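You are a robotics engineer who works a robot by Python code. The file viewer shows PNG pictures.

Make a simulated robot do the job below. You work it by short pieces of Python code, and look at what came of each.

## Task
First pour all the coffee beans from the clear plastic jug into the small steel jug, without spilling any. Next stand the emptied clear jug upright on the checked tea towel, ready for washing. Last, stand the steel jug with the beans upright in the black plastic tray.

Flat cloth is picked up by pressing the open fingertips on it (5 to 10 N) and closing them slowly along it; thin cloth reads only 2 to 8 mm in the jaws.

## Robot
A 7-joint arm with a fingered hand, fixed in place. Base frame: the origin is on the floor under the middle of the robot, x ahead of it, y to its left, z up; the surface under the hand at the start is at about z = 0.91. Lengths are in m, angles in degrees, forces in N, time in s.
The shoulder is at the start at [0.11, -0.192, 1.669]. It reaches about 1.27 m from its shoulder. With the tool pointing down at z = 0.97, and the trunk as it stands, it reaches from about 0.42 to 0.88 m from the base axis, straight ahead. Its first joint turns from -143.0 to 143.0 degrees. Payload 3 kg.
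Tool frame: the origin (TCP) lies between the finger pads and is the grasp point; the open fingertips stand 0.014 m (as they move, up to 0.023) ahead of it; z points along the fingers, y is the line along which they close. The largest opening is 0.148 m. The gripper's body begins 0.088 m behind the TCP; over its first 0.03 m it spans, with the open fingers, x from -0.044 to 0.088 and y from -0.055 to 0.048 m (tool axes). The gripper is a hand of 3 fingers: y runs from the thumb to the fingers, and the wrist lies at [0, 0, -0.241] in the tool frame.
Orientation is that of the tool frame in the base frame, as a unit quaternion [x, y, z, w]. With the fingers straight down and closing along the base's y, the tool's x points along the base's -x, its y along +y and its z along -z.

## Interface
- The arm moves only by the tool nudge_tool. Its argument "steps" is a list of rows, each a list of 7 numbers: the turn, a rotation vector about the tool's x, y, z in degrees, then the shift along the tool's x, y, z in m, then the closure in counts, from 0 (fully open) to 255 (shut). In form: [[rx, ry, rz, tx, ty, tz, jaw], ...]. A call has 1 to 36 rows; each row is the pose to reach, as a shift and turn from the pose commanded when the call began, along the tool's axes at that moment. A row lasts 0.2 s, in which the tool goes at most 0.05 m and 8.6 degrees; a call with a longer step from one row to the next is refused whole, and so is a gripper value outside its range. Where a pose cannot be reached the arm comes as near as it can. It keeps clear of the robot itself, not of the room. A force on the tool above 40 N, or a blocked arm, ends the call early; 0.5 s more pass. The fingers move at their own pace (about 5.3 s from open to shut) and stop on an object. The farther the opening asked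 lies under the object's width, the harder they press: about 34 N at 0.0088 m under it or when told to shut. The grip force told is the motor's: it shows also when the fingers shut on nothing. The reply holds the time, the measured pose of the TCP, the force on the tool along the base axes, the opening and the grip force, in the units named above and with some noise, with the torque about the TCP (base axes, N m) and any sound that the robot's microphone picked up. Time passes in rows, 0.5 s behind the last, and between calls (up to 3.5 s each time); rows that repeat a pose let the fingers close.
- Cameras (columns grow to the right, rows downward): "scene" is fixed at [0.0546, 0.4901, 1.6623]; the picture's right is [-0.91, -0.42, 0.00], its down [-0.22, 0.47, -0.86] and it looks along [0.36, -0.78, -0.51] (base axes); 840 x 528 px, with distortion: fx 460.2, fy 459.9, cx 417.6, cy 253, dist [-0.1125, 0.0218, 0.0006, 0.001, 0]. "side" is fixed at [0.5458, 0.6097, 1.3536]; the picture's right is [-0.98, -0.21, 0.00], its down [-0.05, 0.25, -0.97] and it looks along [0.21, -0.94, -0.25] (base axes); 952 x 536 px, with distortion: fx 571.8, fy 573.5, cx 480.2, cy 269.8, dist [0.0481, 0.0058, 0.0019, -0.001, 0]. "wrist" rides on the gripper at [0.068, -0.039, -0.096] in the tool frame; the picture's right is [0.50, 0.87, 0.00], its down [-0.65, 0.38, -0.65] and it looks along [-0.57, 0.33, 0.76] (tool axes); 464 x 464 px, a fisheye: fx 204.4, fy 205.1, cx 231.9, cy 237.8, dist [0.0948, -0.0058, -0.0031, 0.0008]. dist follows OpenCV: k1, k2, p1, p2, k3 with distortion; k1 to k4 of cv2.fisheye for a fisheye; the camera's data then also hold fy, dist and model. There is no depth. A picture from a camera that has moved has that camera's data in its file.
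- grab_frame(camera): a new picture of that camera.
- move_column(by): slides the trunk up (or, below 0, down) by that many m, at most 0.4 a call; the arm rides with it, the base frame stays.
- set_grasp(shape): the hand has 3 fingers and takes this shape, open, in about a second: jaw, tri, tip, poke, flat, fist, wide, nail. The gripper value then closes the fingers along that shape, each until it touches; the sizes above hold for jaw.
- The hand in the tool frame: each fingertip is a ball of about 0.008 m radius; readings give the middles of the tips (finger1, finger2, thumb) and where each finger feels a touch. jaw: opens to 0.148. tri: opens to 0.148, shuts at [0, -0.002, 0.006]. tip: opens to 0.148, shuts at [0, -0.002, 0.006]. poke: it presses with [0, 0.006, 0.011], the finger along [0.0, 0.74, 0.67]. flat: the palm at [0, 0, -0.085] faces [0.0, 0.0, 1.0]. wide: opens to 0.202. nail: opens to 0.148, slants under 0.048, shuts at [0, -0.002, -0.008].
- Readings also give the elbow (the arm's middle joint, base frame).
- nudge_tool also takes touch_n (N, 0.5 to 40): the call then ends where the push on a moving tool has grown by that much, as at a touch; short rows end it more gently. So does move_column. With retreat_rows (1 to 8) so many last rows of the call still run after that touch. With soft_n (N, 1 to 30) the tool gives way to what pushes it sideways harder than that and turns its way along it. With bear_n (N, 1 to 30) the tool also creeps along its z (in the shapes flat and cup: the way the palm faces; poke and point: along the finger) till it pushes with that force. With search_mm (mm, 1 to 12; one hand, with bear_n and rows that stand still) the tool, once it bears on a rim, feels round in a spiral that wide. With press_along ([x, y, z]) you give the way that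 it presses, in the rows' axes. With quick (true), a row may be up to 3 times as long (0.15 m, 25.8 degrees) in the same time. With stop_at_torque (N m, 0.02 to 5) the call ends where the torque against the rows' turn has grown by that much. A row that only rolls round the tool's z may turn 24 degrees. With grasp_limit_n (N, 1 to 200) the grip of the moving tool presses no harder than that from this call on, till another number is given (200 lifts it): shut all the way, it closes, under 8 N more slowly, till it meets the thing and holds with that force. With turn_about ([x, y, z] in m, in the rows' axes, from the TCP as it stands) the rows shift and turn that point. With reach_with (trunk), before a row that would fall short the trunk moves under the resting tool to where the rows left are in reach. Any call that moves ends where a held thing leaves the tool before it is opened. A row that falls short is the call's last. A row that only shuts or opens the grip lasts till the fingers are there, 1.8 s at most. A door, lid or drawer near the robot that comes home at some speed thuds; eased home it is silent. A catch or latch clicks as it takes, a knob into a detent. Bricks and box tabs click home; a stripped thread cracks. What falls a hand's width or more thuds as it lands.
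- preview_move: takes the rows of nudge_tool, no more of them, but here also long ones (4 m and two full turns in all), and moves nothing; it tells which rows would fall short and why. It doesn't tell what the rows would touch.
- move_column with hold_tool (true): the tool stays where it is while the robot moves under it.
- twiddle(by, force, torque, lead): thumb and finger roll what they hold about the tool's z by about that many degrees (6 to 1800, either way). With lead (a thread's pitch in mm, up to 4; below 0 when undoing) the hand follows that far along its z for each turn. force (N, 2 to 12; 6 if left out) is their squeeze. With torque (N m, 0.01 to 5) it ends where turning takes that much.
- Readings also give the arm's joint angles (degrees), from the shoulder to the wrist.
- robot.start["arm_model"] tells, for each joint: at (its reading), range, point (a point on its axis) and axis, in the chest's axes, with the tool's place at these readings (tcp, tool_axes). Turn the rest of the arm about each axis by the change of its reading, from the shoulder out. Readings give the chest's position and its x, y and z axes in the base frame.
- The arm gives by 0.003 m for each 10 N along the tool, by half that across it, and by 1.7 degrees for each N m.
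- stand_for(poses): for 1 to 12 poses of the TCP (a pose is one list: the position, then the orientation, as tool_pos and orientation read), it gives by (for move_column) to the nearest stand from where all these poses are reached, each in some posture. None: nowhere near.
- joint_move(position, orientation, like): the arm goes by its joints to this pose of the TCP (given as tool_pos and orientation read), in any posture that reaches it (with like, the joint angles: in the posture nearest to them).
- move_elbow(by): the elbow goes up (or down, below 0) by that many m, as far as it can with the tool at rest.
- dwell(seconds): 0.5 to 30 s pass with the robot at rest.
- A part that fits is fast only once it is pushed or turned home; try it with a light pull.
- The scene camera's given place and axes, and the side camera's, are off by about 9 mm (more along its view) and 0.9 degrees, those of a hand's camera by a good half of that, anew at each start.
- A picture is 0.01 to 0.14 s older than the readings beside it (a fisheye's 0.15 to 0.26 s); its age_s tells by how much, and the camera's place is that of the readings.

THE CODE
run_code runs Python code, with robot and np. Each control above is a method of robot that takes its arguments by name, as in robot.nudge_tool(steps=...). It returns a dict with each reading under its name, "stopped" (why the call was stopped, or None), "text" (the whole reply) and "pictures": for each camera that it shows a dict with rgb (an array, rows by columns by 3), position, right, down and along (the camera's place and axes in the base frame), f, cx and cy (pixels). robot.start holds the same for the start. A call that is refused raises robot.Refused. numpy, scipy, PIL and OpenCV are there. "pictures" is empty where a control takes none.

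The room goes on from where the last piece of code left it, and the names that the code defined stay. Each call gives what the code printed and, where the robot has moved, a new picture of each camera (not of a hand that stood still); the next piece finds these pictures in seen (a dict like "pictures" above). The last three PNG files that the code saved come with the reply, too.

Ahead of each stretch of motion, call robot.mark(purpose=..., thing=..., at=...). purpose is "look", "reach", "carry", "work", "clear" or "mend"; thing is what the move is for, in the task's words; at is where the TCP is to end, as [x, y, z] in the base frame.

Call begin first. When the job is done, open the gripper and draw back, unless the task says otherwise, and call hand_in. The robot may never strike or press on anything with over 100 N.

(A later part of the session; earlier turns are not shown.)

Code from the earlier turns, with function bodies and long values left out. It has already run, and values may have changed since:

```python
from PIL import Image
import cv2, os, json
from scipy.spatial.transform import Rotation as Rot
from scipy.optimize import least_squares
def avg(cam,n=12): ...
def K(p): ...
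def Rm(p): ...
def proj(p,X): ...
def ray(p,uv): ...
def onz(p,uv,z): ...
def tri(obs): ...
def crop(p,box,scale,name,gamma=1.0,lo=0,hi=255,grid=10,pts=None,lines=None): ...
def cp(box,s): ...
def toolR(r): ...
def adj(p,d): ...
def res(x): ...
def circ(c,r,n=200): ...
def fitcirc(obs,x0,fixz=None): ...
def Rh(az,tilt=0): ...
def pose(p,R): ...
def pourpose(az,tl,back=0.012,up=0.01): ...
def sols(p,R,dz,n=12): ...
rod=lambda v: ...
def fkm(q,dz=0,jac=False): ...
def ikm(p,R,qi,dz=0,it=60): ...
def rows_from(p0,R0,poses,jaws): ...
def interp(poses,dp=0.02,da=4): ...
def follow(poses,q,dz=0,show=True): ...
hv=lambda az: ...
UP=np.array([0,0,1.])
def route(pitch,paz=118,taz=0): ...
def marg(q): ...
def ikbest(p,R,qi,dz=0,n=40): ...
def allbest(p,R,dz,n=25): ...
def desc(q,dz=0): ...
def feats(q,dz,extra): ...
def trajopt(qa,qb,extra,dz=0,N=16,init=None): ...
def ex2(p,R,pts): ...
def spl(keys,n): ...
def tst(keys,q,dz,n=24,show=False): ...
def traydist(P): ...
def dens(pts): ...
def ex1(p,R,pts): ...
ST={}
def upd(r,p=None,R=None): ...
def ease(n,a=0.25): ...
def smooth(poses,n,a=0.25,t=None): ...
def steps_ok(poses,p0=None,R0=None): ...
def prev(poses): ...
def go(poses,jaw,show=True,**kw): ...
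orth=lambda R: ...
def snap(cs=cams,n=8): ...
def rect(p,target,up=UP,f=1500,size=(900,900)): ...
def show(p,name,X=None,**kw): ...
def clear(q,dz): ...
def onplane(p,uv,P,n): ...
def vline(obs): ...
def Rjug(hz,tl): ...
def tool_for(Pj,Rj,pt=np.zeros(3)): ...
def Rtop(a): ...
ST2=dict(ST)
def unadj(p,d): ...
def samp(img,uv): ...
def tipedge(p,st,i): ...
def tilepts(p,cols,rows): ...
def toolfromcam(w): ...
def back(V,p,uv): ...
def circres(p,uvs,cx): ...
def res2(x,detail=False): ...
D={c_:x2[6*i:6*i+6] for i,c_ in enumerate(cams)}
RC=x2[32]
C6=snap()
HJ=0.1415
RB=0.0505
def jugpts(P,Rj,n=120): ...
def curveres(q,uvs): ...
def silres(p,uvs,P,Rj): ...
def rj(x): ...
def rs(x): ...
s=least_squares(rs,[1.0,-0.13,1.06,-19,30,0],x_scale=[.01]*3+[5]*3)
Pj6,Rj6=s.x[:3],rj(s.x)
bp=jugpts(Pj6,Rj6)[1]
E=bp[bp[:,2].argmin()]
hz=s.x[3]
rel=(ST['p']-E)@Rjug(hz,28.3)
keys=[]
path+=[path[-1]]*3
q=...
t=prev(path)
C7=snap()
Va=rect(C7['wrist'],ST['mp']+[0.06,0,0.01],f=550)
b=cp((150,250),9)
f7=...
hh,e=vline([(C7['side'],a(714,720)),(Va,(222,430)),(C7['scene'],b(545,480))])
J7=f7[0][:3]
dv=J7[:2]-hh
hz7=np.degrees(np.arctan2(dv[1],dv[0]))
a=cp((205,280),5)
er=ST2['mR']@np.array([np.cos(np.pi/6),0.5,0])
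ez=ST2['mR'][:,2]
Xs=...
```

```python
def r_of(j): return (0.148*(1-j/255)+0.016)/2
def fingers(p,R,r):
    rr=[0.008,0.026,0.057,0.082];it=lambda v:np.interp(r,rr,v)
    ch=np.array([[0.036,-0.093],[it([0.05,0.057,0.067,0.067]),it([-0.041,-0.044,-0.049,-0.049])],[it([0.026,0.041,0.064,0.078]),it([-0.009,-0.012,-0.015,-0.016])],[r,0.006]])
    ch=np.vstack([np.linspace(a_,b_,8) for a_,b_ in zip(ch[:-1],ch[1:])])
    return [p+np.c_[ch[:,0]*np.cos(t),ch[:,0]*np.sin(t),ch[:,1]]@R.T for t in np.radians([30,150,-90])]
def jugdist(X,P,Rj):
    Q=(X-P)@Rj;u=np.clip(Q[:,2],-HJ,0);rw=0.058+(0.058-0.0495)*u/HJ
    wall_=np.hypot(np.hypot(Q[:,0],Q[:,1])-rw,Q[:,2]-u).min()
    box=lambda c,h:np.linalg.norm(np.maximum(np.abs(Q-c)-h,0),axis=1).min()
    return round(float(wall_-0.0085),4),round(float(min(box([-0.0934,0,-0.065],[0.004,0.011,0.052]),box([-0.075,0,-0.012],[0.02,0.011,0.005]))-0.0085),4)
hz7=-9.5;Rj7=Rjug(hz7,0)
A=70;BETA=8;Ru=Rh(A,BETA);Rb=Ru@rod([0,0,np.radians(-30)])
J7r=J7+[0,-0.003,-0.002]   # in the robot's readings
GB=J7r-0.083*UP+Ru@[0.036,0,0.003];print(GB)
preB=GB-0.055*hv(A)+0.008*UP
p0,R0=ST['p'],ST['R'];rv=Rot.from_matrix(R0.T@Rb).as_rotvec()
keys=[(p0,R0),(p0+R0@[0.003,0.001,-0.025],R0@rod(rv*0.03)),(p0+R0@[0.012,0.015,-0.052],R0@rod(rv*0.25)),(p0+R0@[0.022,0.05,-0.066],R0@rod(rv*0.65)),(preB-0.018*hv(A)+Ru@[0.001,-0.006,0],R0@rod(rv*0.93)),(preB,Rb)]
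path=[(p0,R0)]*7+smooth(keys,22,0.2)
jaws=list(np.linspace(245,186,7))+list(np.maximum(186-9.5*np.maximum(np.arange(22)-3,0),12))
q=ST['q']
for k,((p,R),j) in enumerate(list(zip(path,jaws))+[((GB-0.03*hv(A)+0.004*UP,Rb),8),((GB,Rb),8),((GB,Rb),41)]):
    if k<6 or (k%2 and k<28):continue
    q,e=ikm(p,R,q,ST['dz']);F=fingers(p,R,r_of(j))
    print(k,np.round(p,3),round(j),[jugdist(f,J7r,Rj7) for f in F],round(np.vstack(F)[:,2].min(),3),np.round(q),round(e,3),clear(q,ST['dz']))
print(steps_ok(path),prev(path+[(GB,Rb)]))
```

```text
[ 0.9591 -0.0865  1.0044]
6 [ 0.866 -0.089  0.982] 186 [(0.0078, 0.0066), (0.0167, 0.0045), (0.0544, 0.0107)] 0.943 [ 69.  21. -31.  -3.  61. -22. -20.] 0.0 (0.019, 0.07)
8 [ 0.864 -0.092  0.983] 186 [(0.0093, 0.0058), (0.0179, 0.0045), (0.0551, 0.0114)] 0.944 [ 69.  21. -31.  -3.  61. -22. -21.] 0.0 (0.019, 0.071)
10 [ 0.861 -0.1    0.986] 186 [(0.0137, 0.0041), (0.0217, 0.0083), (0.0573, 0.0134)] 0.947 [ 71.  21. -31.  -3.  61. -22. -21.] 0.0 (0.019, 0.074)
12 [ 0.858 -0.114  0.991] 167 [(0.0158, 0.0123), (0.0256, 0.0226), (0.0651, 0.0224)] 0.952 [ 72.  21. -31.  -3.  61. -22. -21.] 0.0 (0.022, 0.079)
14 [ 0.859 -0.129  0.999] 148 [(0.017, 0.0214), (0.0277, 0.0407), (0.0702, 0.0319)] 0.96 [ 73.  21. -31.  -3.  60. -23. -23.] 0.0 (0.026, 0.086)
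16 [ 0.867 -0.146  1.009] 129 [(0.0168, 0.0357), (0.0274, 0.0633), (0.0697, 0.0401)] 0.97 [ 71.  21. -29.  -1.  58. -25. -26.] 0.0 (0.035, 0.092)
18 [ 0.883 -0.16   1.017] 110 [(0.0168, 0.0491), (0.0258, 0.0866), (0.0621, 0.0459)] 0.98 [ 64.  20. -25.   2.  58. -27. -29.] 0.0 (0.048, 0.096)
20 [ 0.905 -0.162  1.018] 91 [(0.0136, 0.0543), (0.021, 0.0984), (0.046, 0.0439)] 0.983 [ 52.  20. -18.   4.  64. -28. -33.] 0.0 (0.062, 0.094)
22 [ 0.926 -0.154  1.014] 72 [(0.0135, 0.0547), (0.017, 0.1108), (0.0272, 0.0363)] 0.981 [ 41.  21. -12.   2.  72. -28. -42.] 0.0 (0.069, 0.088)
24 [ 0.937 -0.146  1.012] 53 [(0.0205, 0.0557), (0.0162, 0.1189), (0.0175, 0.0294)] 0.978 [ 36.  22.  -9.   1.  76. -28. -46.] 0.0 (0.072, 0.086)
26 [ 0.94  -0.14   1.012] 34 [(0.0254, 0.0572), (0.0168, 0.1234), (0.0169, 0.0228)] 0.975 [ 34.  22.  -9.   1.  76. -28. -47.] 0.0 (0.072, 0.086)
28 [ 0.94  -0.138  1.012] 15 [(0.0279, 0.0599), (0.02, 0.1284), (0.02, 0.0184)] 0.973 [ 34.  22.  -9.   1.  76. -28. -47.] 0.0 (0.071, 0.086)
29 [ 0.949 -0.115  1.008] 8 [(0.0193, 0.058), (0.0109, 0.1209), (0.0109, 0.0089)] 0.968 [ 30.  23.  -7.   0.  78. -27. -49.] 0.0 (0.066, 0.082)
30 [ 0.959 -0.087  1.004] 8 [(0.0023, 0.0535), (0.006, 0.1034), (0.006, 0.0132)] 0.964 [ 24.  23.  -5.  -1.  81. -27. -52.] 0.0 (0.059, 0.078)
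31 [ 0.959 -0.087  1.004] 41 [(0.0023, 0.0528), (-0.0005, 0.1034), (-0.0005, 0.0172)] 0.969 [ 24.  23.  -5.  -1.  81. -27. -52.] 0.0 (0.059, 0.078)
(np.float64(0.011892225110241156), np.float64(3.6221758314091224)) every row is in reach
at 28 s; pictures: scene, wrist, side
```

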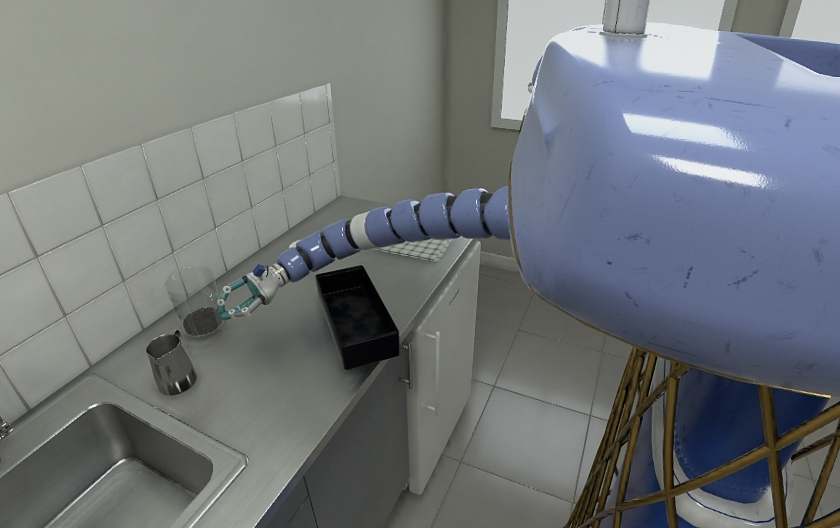

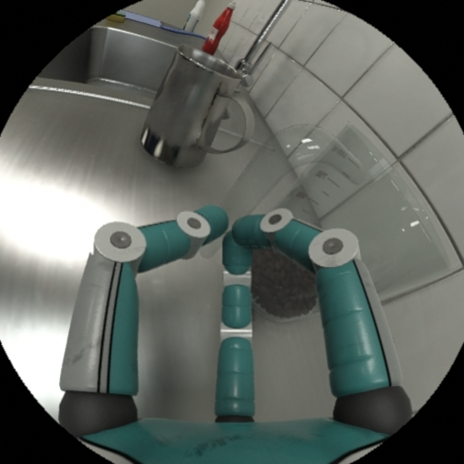

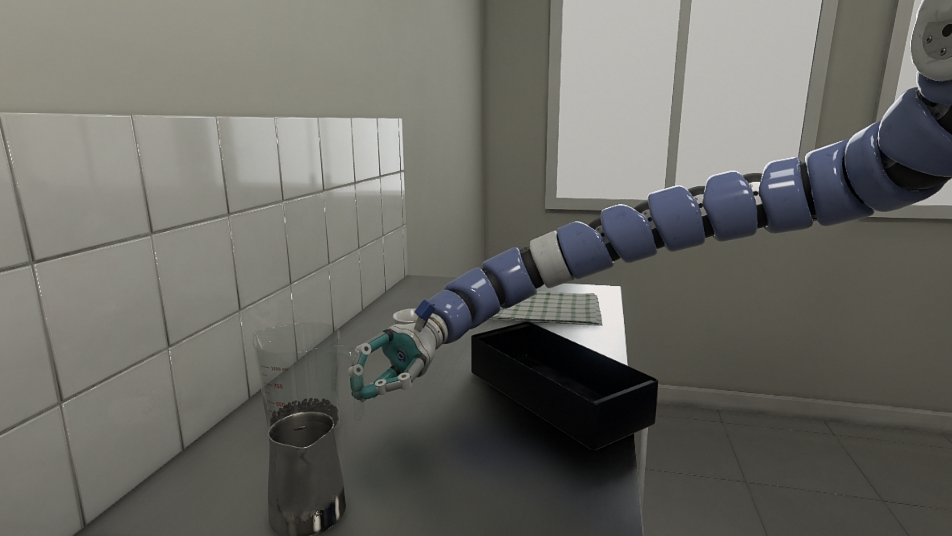

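```python
A=68;Ru=Rh(A,BETA);Rb=Ru@rod([0,0,np.radians(-30)])
GB=J7r-0.083*UP+Ru@[0.036,0,0.003];preB=GB-0.058*hv(A)+0.008*UP
rv=Rot.from_matrix(R0.T@Rb).as_rotvec()
keys=[(p0,R0),(p0+R0@[0.003,0.001,-0.026],R0@rod(rv*0.03)),(p0+R0@[0.012,0.014,-0.055],R0@rod(rv*0.25)),(p0+R0@[0.024,0.05,-0.072],R0@rod(rv*0.65)),(preB-0.02*hv(A)+Ru@[0.003,-0.006,0],R0@rod(rv*0.93)),(preB,Rb)]
robot.mark(purpose='mend',thing='clear plastic jug',at=[float(v) for v in GB])
r=go([(p0,R0)],186)
if abs(r['gripper_width']-0.04)<0.004:
    path=smooth(keys,23,0.2);jaws=list(np.maximum(186-9.5*np.maximum(np.arange(23)-3,0),6))
    r=go(path,jaws)
C8=snap();ST8=dict(ST)
tips=ST['mp']+np.array(ST['r']['fingertips'])@ST['mR'].T
X=np.vstack([*jugpts(J7,Rj7),tips])
Va=rect(C8['wrist'],J7-[0,0,0.05],f=500);show(Va,'a.png',X,lo=20,hi=170)
crop(C8['side'],(235,280,425,440),6,'b.png',1,20,160,pts=proj(C8['side'],X))
crop(C8['scene'],(150,245,270,345),9,'c.png',1,40,180,pts=proj(C8['scene'],X))
```

```text
time_s: 28.9
tool_pos: [0.8654, -0.0903, 0.9814]
orientation: [0.645, 0.443, 0.512, -0.354]
ft_force: [-1.4, -0.1, 0.1]
mean force: [-0.03, 0.06, 0.19]
torque: [-0.01, -0.01, 0.02]
gripper_width: 0.0399
grasp_force: 0.1
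shape: jaw
fingertips: [[0.0229, 0.0144, 0.0061], [-0.0226, 0.0136, 0.0056], [0.0005, -0.028, 0.0061]]
joint angles: [69.2, 21.2, -30.9, -3.2, 60.7, -21.8, -20.3]
elbow: [0.5305, -0.3941, 1.1557]
joints allow a turn about the tool's z of: [230.0, -180.0]
trunk travel left (down, up): [-0.646, 0.244]
chest position: [0.0034, -0.0027, 1.4442]
chest axes: [[1.0, 0.0, -0.0018], [0.0, 1.0, 0.002], [0.0018, -0.002, 1.0]]
time_s: 33.9
tool_pos: [0.9398, -0.1414, 1.0121]
orientation: [0.496, 0.569, 0.621, -0.213]
ft_force: [0.4, 1.1, 0.6]
torque: [-0.01, -0.02, -0.02]
gripper_width: 0.1423
grasp_force: 0.0
shape: jaw
fingertips: [[0.0687, 0.0401, 0.0057], [-0.0686, 0.04, 0.0059], [-0.0004, -0.0809, 0.0062]]
joint angles: [41.9, 20.6, -13.4, 2.8, 71.3, -27.0, -43.1]
elbow: [0.5739, -0.3938, 1.122]
joints allow a turn about the tool's z of: [240.0, -130.0]
trunk travel left (down, up): [-0.646, 0.244]
chest position: [0.0025, -0.0033, 1.4448]
chest axes: [[1.0, 0.0, -0.0021], [0.0, 1.0, 0.002], [0.0021, -0.002, 1.0]]
at 34 s; pictures: scene, wrist, side, a.png, b.png, c.png
```

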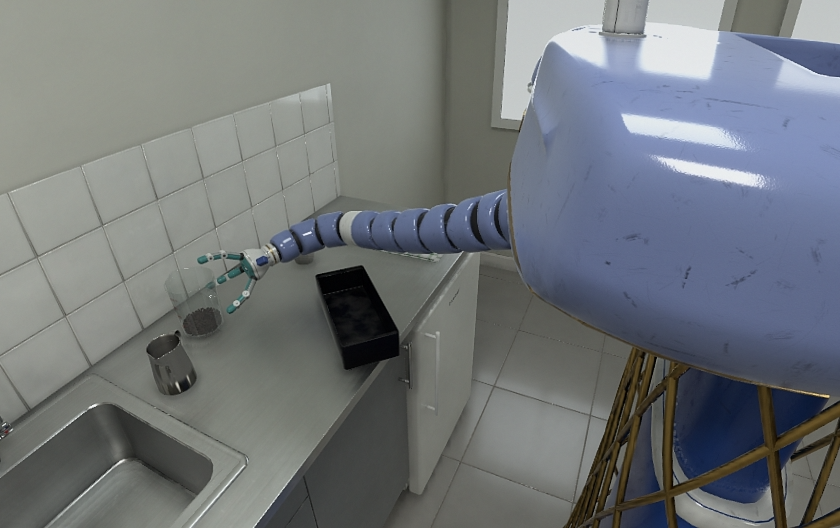

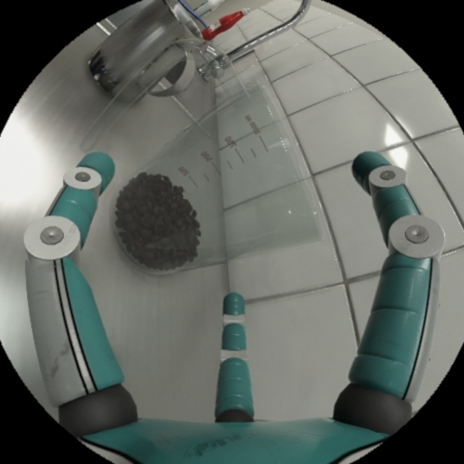

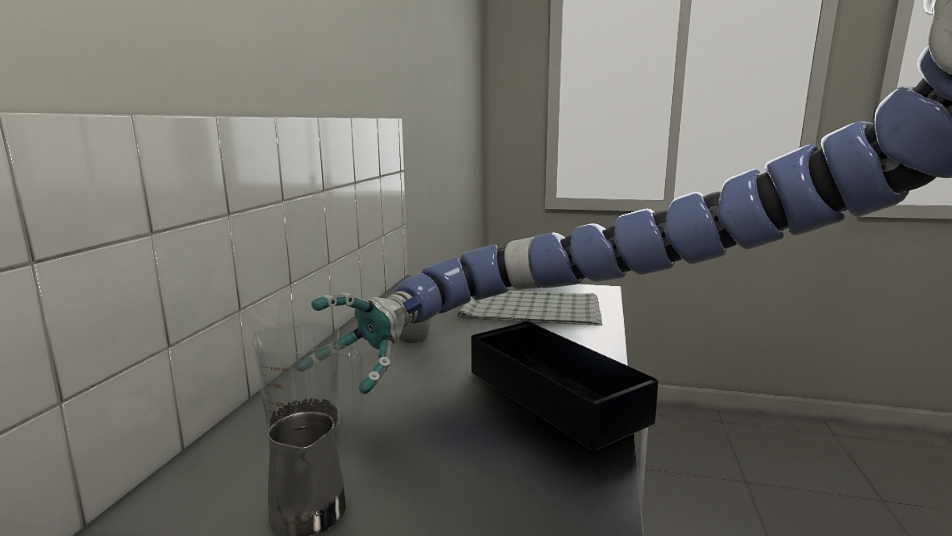

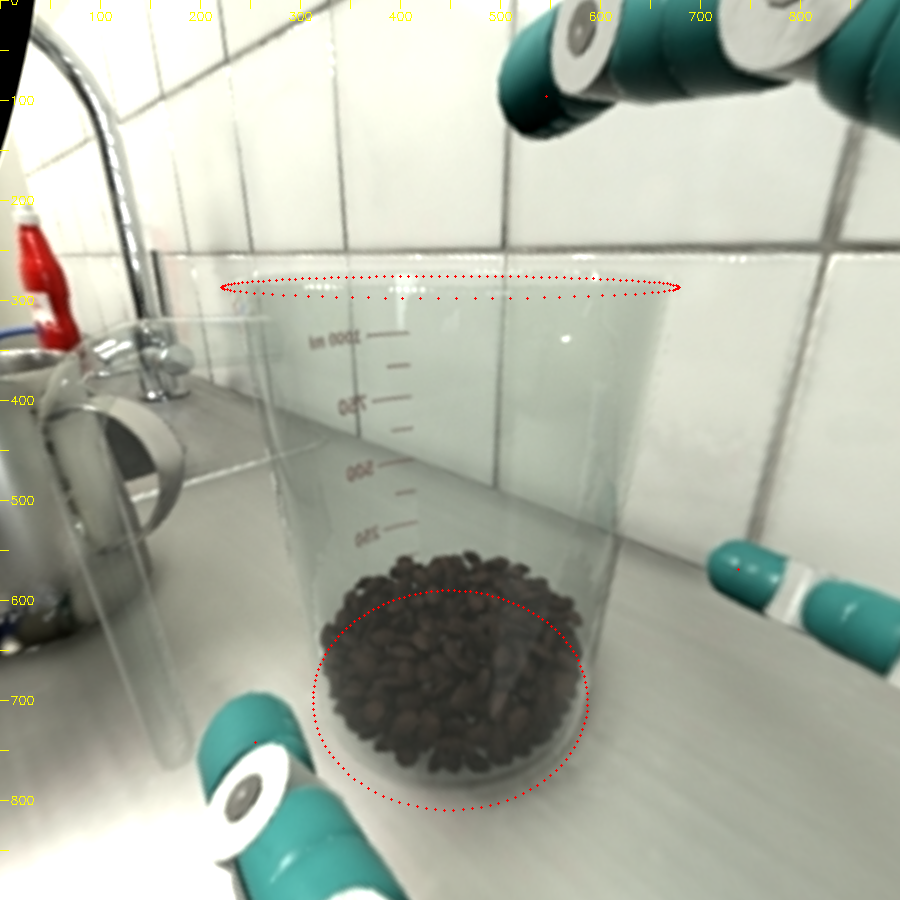

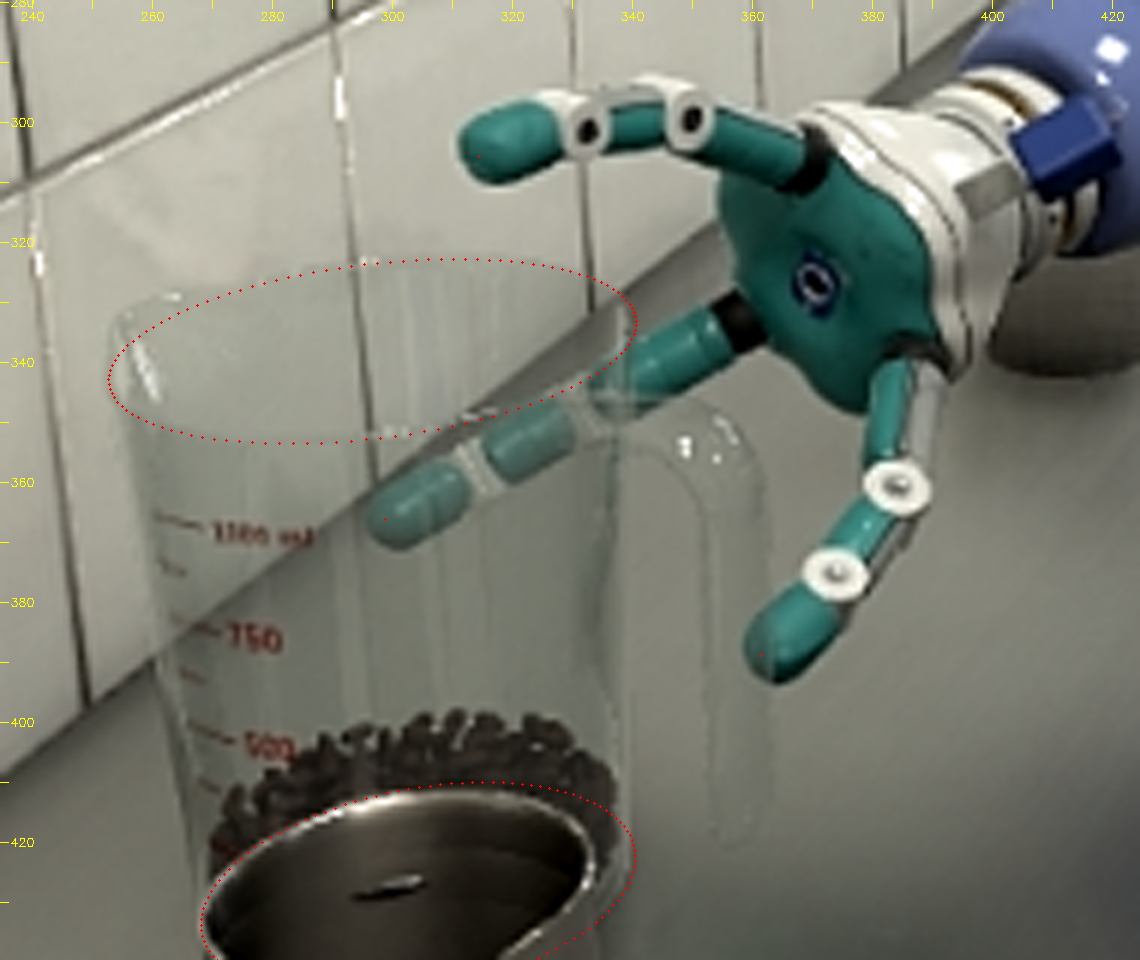

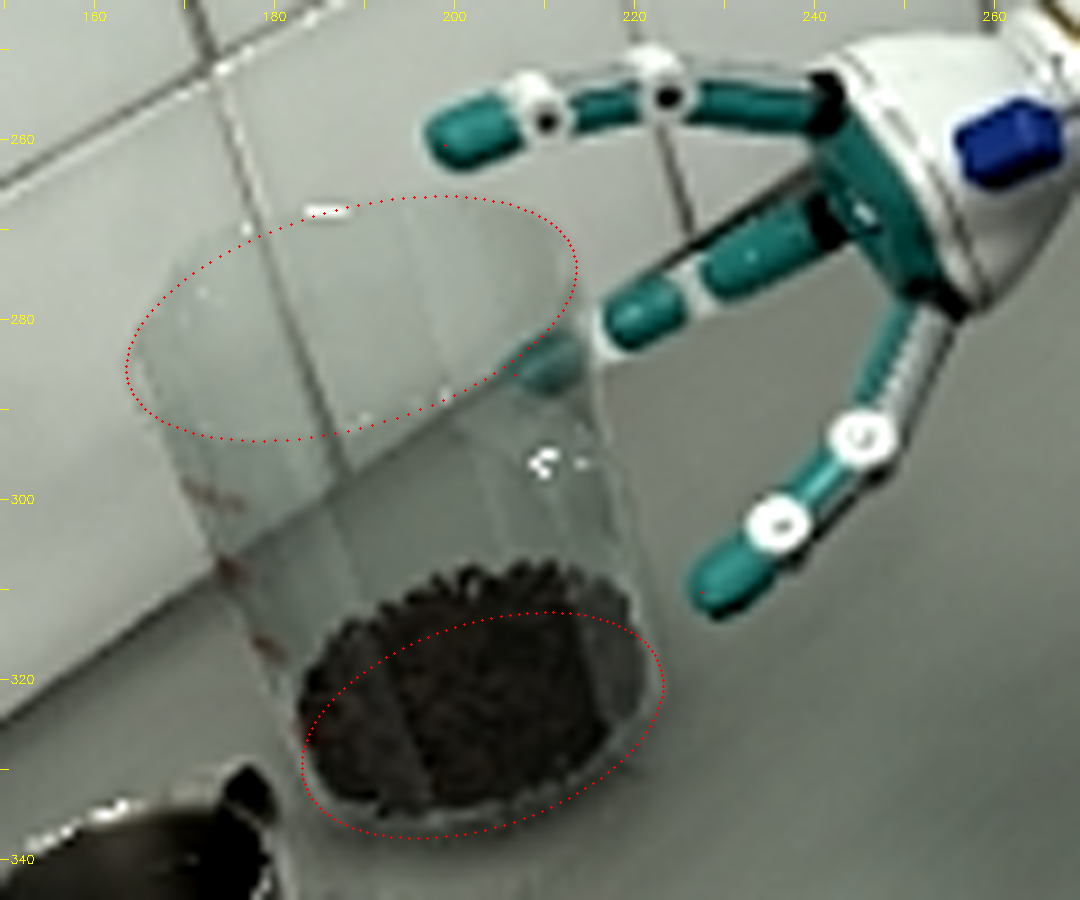

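```python
def hp(Vv,name,X=None,gain=6,sig=60):
    g=Vv['rgb'].mean(2);g=g-cv2.GaussianBlur(g,(0,0),sig);q=dict(Vv);q['rgb']=np.dstack([g*gain+128]*3);show(q,name,X)
show(Va,'a.png',None,lo=100,hi=180)
a=cp((235,280),6);b=cp((150,245),9)
tp,tR=toolfromcam(unadj(C8['wrist'],D['wrist']));ft=np.array(ST['r']['fingertips']);tipsc=tp+ft@tR.T
obs=[('side',0,a(495,149)),('side',1,a(399,518)),('side',2,a(778,650)),('scene',0,b(456,139)),('scene',2,b(717,589)),('scene',1,b(541,368))]
s=least_squares(lambda o:np.concatenate([proj(C8[c_],tipsc[i]+o)[0]-uv for c_,i,uv in obs]+[o/0.008]),np.zeros(3),x_scale=0.01);print('hand offset',s.x,np.round(s.fun,1));off8=s.x
def sil(p,uv,P):
    o=p['position']-P;d=ray(p,uv);t=-(o[:2]@d[:2])/(d[:2]@d[:2]);Q=o+t*d;return np.linalg.norm(Q[:2]),Q[2]
SI=[(Va,[(243,300),(272,440),(290,540),(308,640),(662,310),(630,470),(612,570),(598,650)]),(C8['side'],[a(124,440),a(152,630),a(183,830),a(632,400),a(632,620),a(634,780)]),(C8['scene'],[b(150,430),b(215,580),b(275,710),b(587,320),b(620,470),b(650,600)])]
def rs(x):
    r=[]
    for k,(p,uvs) in enumerate(SI):
        P=np.r_[x[:2],1.0545]-(x[4:7] if k==0 else 0)
        for uv in uvs:
            rr,u=sil(p,uv,P);r.append((rr-(x[2]+(x[2]-x[3])*u/HJ))/0.0007)
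    return np.r_[r,(x[4:7]-off8)/0.002]
s=least_squares(rs,np.r_[J7[:2],0.057,0.05,off8],x_scale=0.01);print(s.x,np.round(s.fun,1))
J8r=np.r_[s.x[:2],1.0545]-s.x[4:7]+(ST['p']-tp);print(J8r,J7r,ST['p']-tp)
Vh=dict(Va);Vh['position']=Va['position']+s.x[4:7]
hh,e=vline([(C8['side'],a(738,560)),(Vh,(128,600))]);dv=s.x[:2]-hh;print(hh,np.degrees(np.arctan2(dv[1],dv[0])),np.linalg.norm(dv))
```

```text
hand offset [-0.0007 -0.0034 -0.001 ] [ 0.2  0.4  0.4 -0.5 -0.3 -0.1  0.6  0.1 -0.  -0.2 -1.2  0.5 -0.1 -0.4 -0.1]
[ 0.9573 -0.0922  0.0578  0.051  -0.0041 -0.0045 -0.0014] [ 0.1 -0.8 -0.3  0.1 -0.5 -0.7 -0.1  0.8 -0.7 -0.1 -0.1  0.3 -0.4 -0.3  1.5  0.8 -0.8  0.4  0.3  0.6 -1.7 -0.5 -0.2]
[ 0.9612 -0.0868  1.0552] [ 0.9563 -0.094   1.0522] [-0.0002  0.0009 -0.0007]
[ 0.8633 -0.0795] -7.714063162729089 0.0948957428459847
at 34 s; pictures: a.png
```

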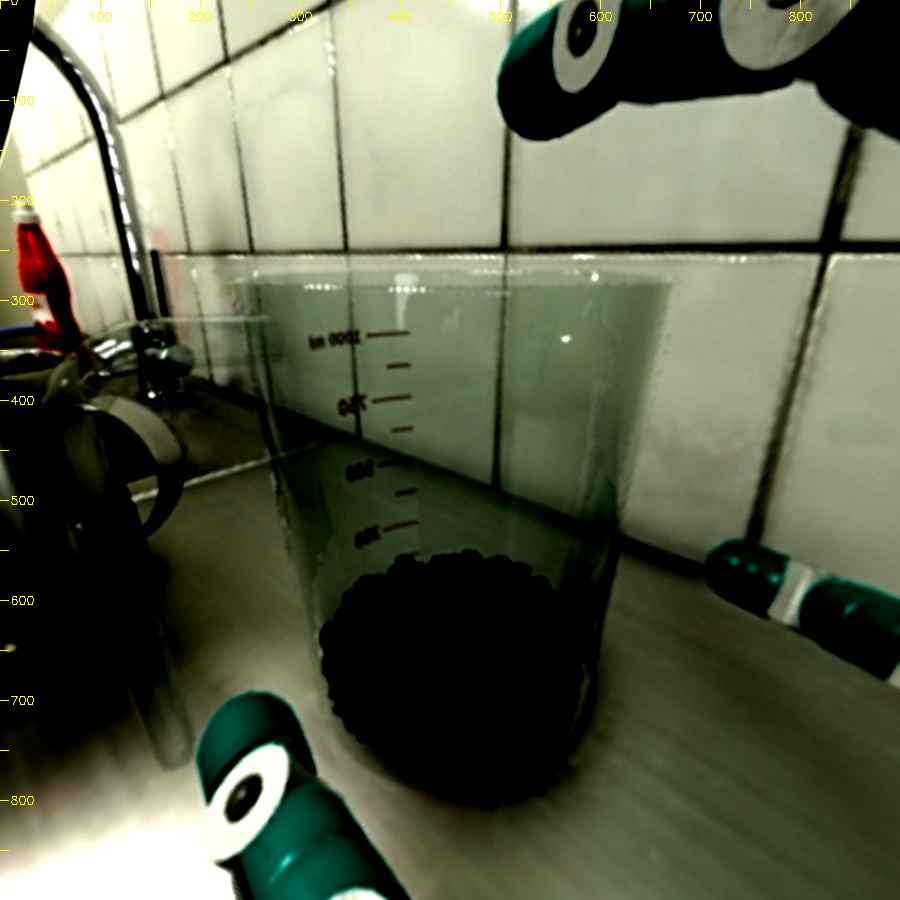

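```python
J8=np.array([0.9572,-0.092,1.0545]);J8r=np.array([0.9602,-0.0872,1.056]);hz8=-8;Rj8=Rjug(hz8,0)
GB=J8r-0.083*UP+Ru@[0.036,0,0.003]
path=smooth([(ST['p'],ST['R']),(GB,Rb)],10,0.3);jaws=[9,12,14,14,14,14,14,14,14,14]
q=ST['q'];ok=True
for (p,R),j in zip(path,jaws):
    q,e=ikm(p,R,q,ST['dz']);F=fingers(p,R,r_of(j));dd=[jugdist(f,J8r,Rj8) for f in F];ok&=(np.min(dd)>0.001 and e<0.002)
    print(np.round(p,3),dd,np.round(q),round(e,3))
t=prev(path);print(t,ok)
robot.mark(purpose='reach',thing='clear plastic jug',at=[float(v) for v in GB])
if ok and 'every row' in t:
    go(path,jaws)
    C9=snap();ST9=dict(ST)
    tips=ST['mp']+np.array(ST['r']['fingertips'])@ST['mR'].T
    X=np.vstack([*jugpts(J8,Rj8),tips])
    crop(C9['wrist'],(0,0,464,464),2,'a.png',1,20,190,pts=proj(C9['wrist'],np.vstack(jugpts(J8r,Rj8))),grid=0)
    crop(C9['side'],(235,280,425,440),6,'b.png',1,20,160,pts=proj(C9['side'],X))
    crop(C9['scene'],(150,245,270,345),9,'c.png',1,40,180,pts=proj(C9['scene'],X))
```

```text
[ 0.938 -0.139  1.012] [(0.0258, 0.0578), (0.0263, 0.1312), (0.0279, 0.0191)] [ 40.  21. -12.   2.  73. -27. -44.] 0.0
[ 0.94  -0.135  1.012] [(0.0246, 0.0562), (0.0228, 0.1295), (0.0243, 0.0156)] [ 40.  21. -12.   2.  73. -27. -45.] 0.0
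[ 0.943 -0.127  1.012] [(0.023, 0.0548), (0.018, 0.1279), (0.0193, 0.0107)] [ 39.  21. -12.   2.  74. -27. -45.] 0.0
[ 0.947 -0.119  1.011] [(0.0213, 0.0547), (0.0135, 0.1256), (0.0146, 0.0075)] [ 37.  21. -12.   2.  74. -26. -46.] 0.0
[ 0.95 -0.11  1.01] [(0.0188, 0.0546), (0.0099, 0.12), (0.0109, 0.0082)] [ 36.  22. -11.   1.  75. -26. -46.] 0.0
[ 0.954 -0.101  1.01 ] [(0.0139, 0.0542), (0.0074, 0.1144), (0.0081, 0.0092)] [ 34.  22. -11.   1.  76. -26. -47.] 0.0
[ 0.958 -0.093  1.009] [(0.0091, 0.0533), (0.0062, 0.1088), (0.0066, 0.0105)] [ 33.  22. -10.   1.  77. -26. -48.] 0.0
[ 0.961 -0.086  1.009] [(0.0051, 0.0526), (0.0055, 0.1041), (0.0057, 0.0124)] [ 31.  22. -10.   1.  78. -26. -48.] 0.0
[ 0.963 -0.081  1.008] [(0.0032, 0.0519), (0.0052, 0.1014), (0.0052, 0.0136)] [ 30.  22.  -9.   1.  78. -26. -48.] 0.0
[ 0.963 -0.08   1.008] [(0.0023, 0.0515), (0.005, 0.1006), (0.005, 0.0139)] [ 30.  22.  -9.   1.  79. -25. -48.] 0.0
every row is in reach True
time_s: 36.1
tool_pos: [0.9656, -0.0814, 1.0064]
orientation: [0.496, 0.568, 0.621, -0.213]
ft_force: [-0.6, -0.1, -0.1]
torque: [0.02, 0.0, -0.03]
gripper_width: 0.1393
grasp_force: 0.0
shape: jaw
fingertips: [[0.0677, 0.0392, 0.0065], [-0.0679, 0.0393, 0.0061], [0.0007, -0.0779, 0.0058]]
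joint angles: [31.1, 22.0, -9.9, 1.1, 77.7, -25.4, -47.2]
elbow: [0.6039, -0.3455, 1.1339]
joints allow a turn about the tool's z of: [240.0, -130.0]
trunk travel left (down, up): [-0.646, 0.244]
chest position: [0.0027, -0.003, 1.4448]
chest axes: [[1.0, -0.0001, -0.0022], [0.0001, 1.0, 0.0018], [0.0022, -0.0018, 1.0]]
at 36 s; pictures: scene, wrist, side, a.png, b.png, c.png
```

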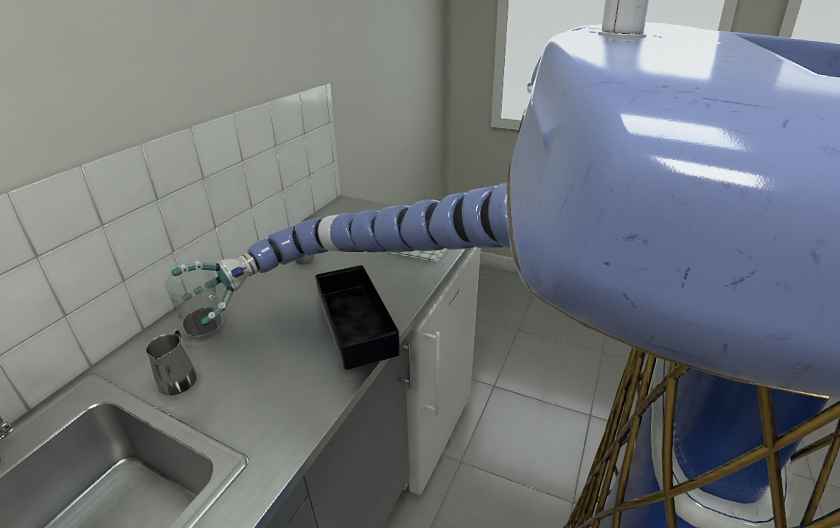

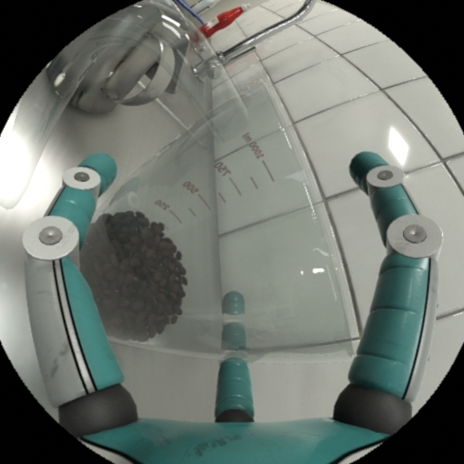

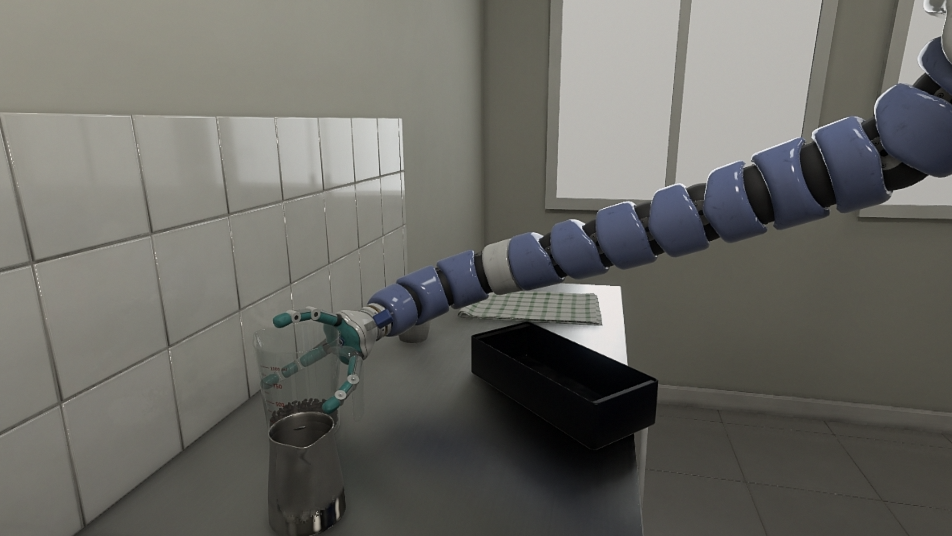

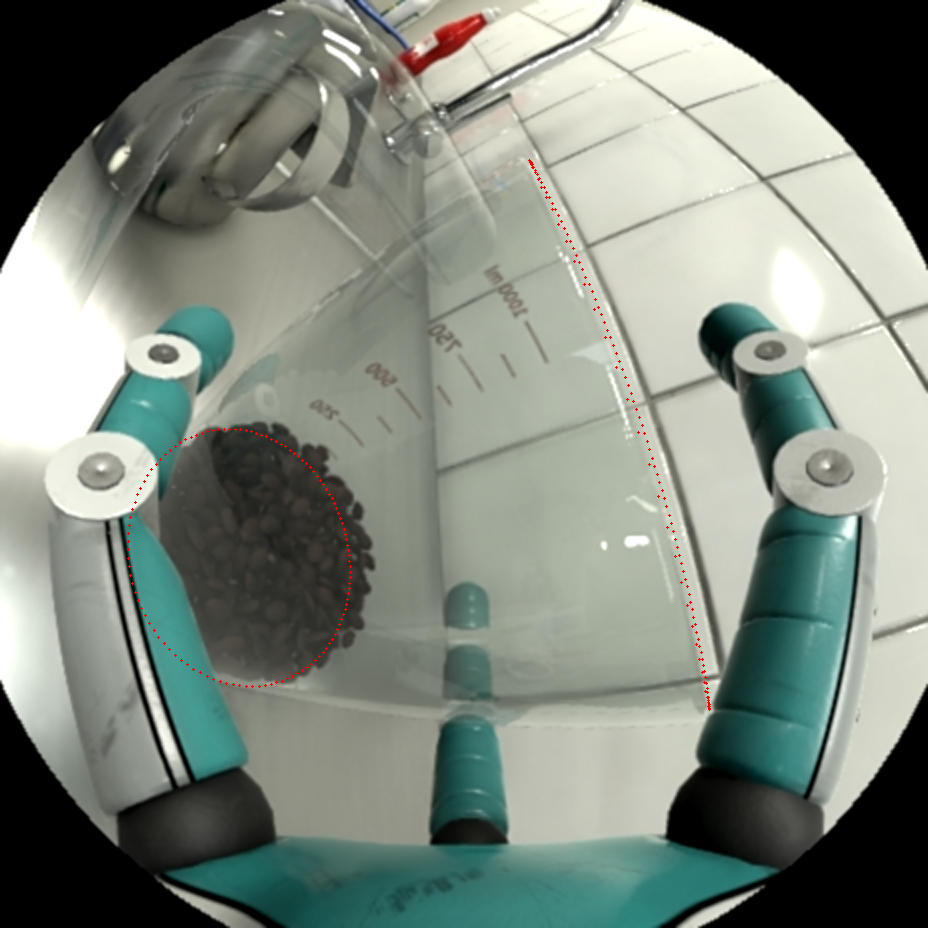

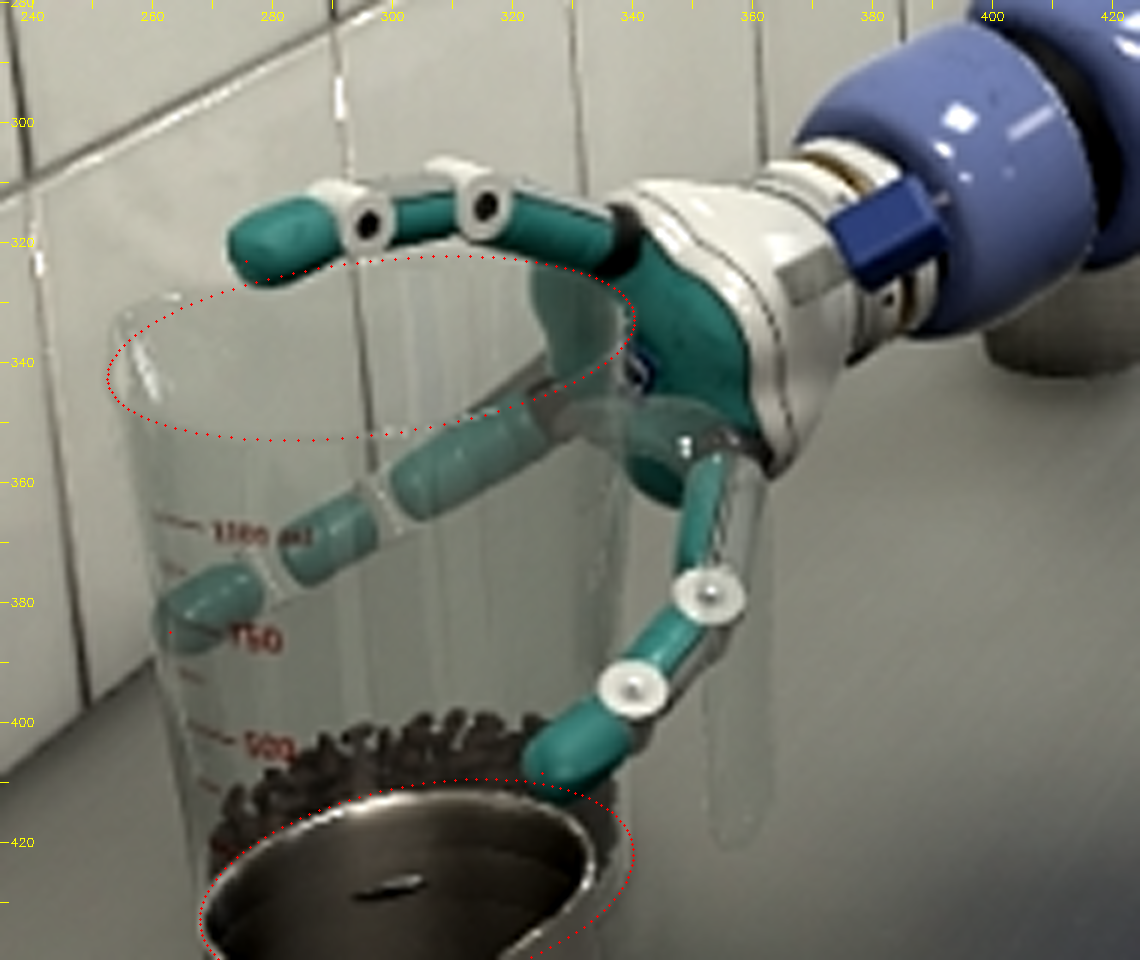

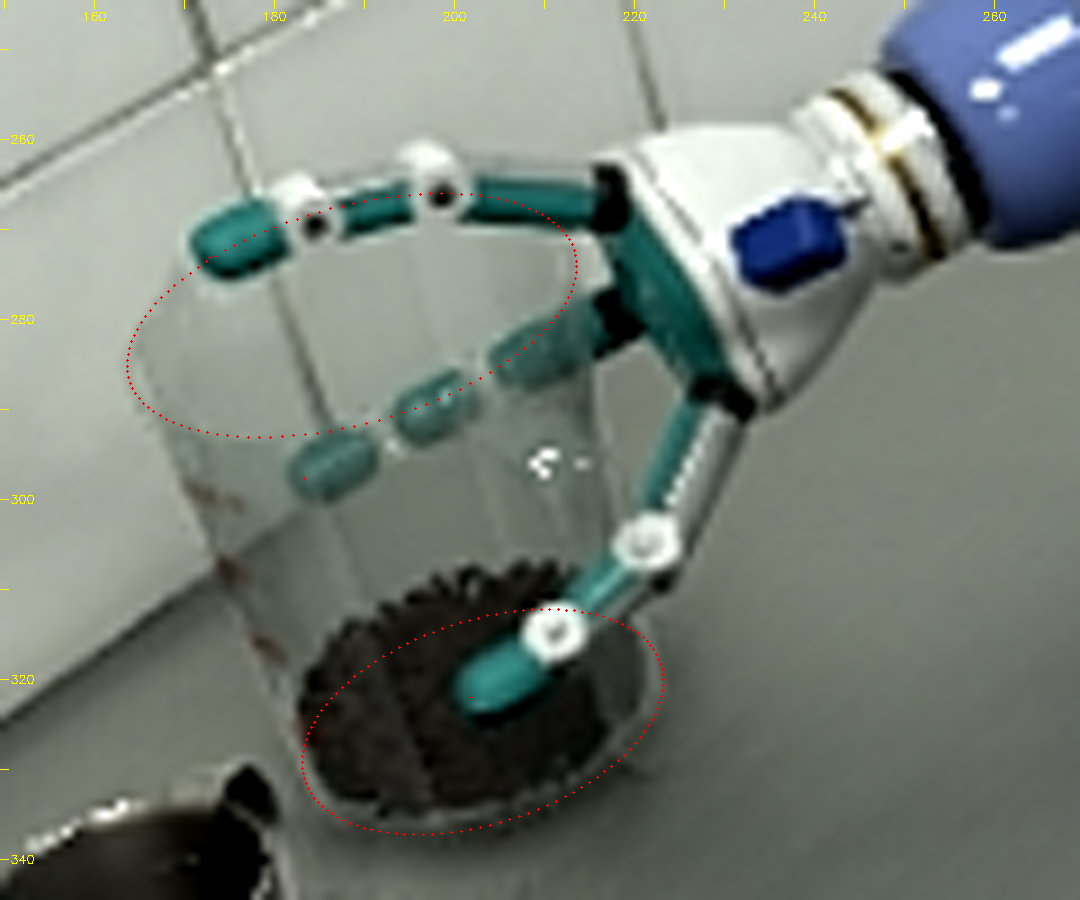

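```python
r=go([(ST['p'],ST['R'])]*2,[45,62])
C10=snap();ST10=dict(ST)
tips=ST['mp']+np.array(ST['r']['fingertips'])@ST['mR'].T
X=np.vstack([*jugpts(J8,Rj8),tips])
crop(C10['wrist'],(0,0,464,464),2,'a.png',1,20,190,pts=proj(C10['wrist'],np.vstack(jugpts(J8r,Rj8))),grid=0)
crop(C10['side'],(235,280,425,440),6,'b.png',1,20,160,pts=proj(C10['side'],X))
```

```text
time_s: 38.8
tool_pos: [0.9635, -0.0809, 1.007]
orientation: [0.497, 0.569, 0.619, -0.213]
ft_force: [0.1, 0.6, 2.1]
mean force: [-0.08, -0.05, 1.97]
torque: [-0.08, 0.03, 0.04]
gripper_width: 0.1201
grasp_force: 19.0
shape: jaw
fingertips: [[0.056, 0.0342, 0.0075], [-0.0619, 0.0362, 0.0073], [-0.0002, -0.0713, 0.0073]]
touch: [[0.0321, 0.0193, -0.0736], [-0.0591, 0.0322, 0.0041], [-0.0027, -0.0626, -0.0173]]
joint angles: [31.5, 22.0, -10.2, 1.1, 77.2, -25.3, -46.9]
elbow: [0.6039, -0.3455, 1.1339]
joints allow a turn about the tool's z of: [240.0, -130.0]
trunk travel left (down, up): [-0.646, 0.244]
chest position: [0.0027, -0.0029, 1.4448]
chest axes: [[1.0, 0.0001, -0.0022], [-0.0001, 1.0, 0.0017], [0.0022, -0.0017, 1.0]]
at 43 s; pictures: scene, wrist, side, a.png, b.png
```

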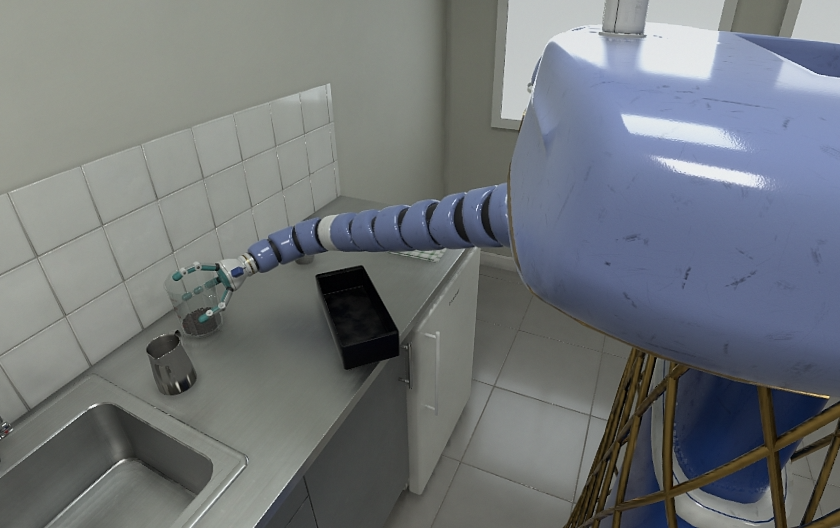

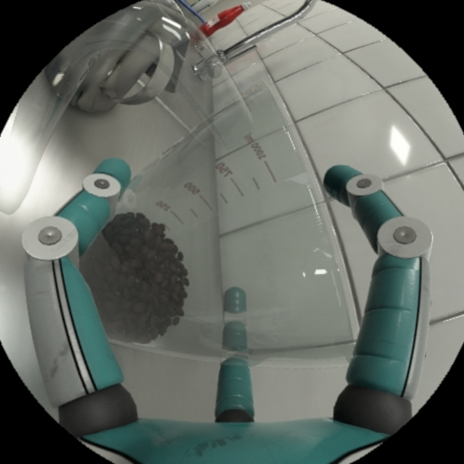

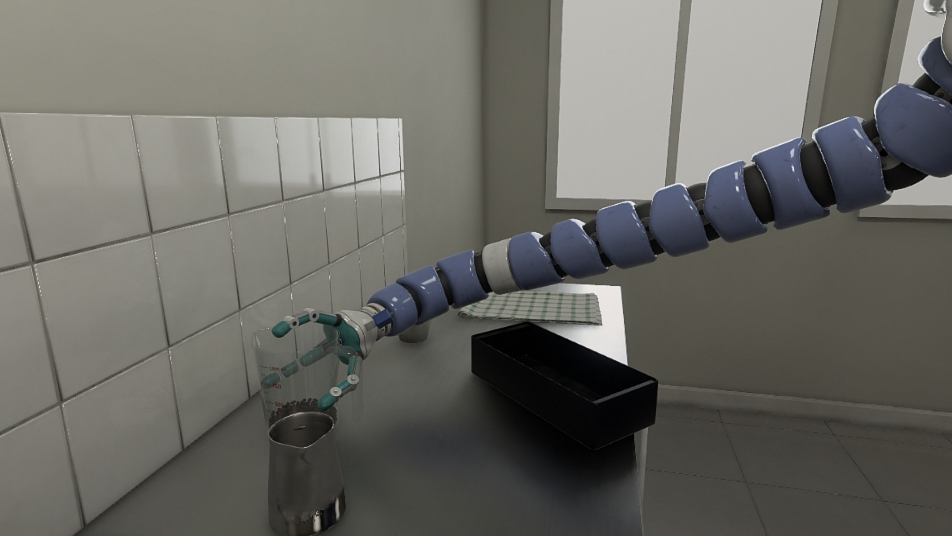

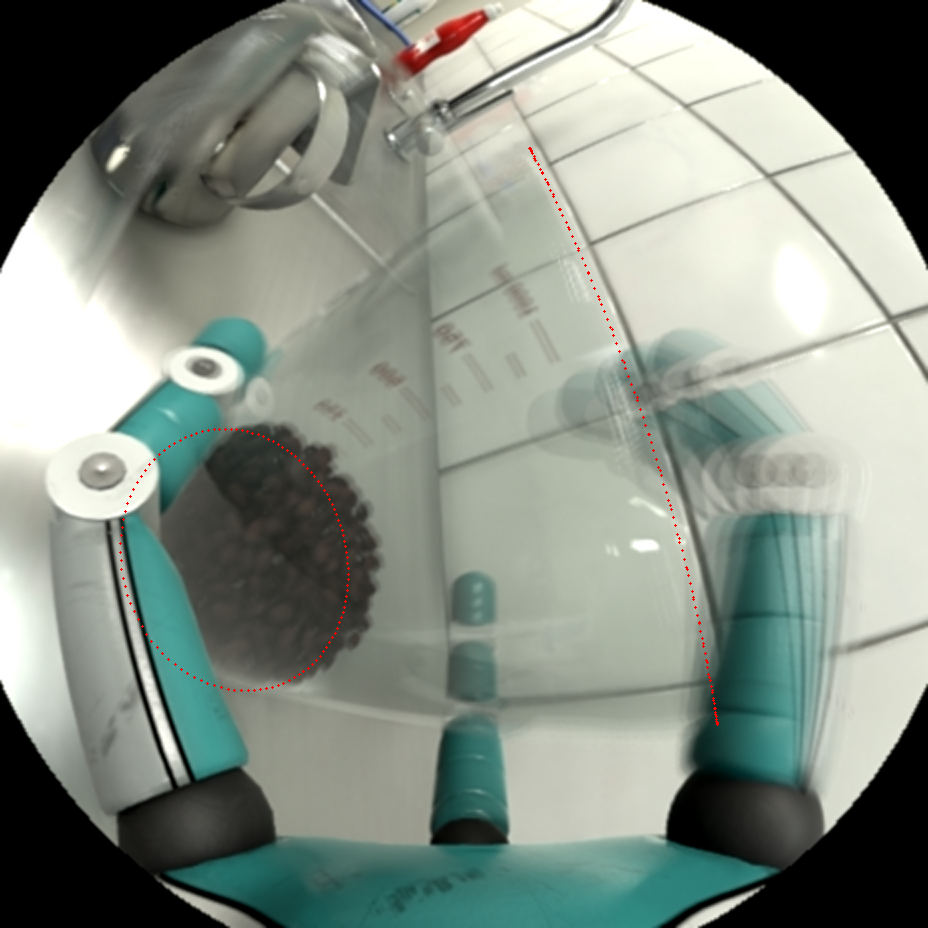

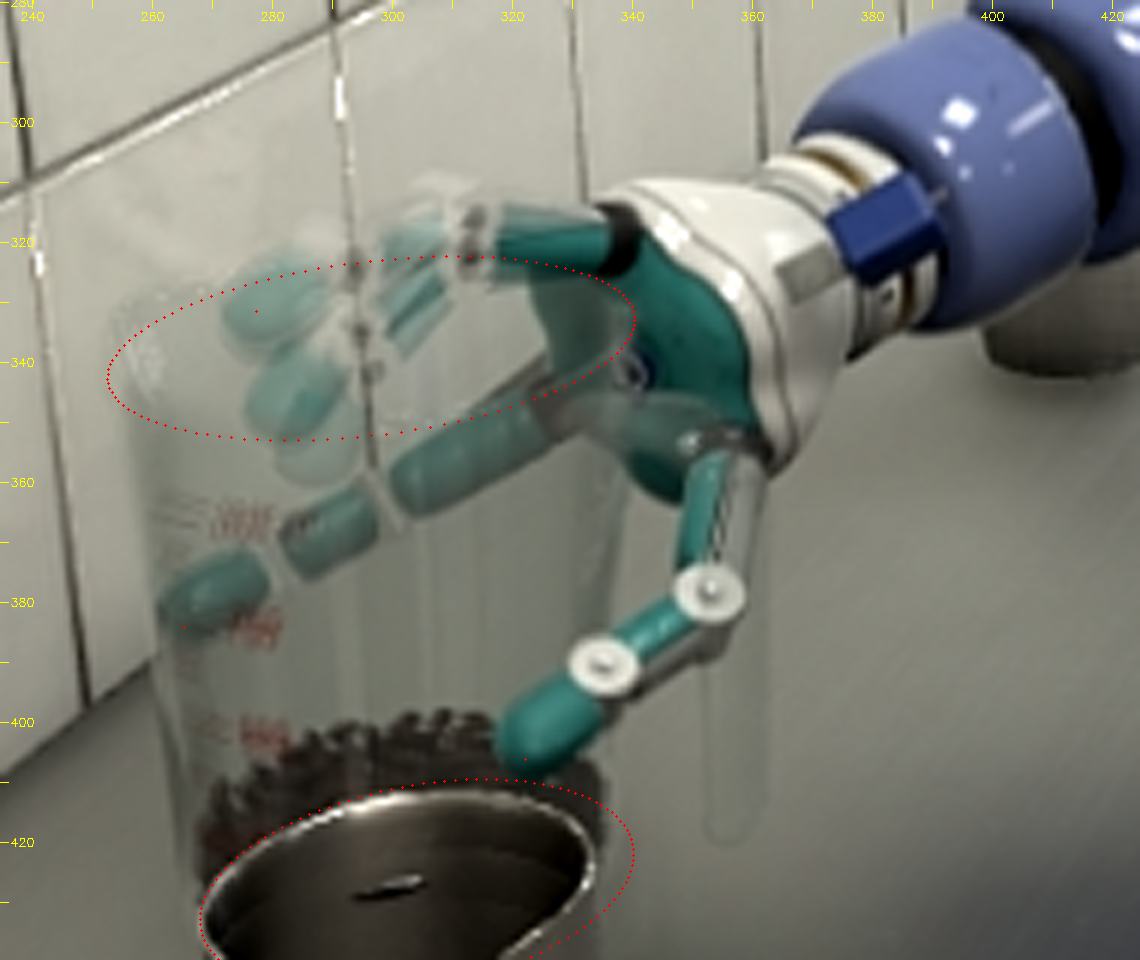

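```python
ims=[]
for i in range(6):
    g=robot.grab_frame(camera='wrist');ims.append(g['pictures']['wrist']['rgb']);print({k:v for k,v in g.items() if k!='pictures'})
Image.fromarray(np.vstack([np.hstack(ims[:3]),np.hstack(ims[3:])])).save('a.png')
```

```text
{'stopped': None, 'text': 'taken', 'taken': ''}
{'stopped': None, 'text': 'taken', 'taken': ''}
{'stopped': None, 'text': 'taken', 'taken': ''}
{'stopped': None, 'text': 'taken', 'taken': ''}
{'stopped': None, 'text': 'taken', 'taken': ''}
{'stopped': None, 'text': 'taken', 'taken': ''}
at 44 s; pictures: a.png
```

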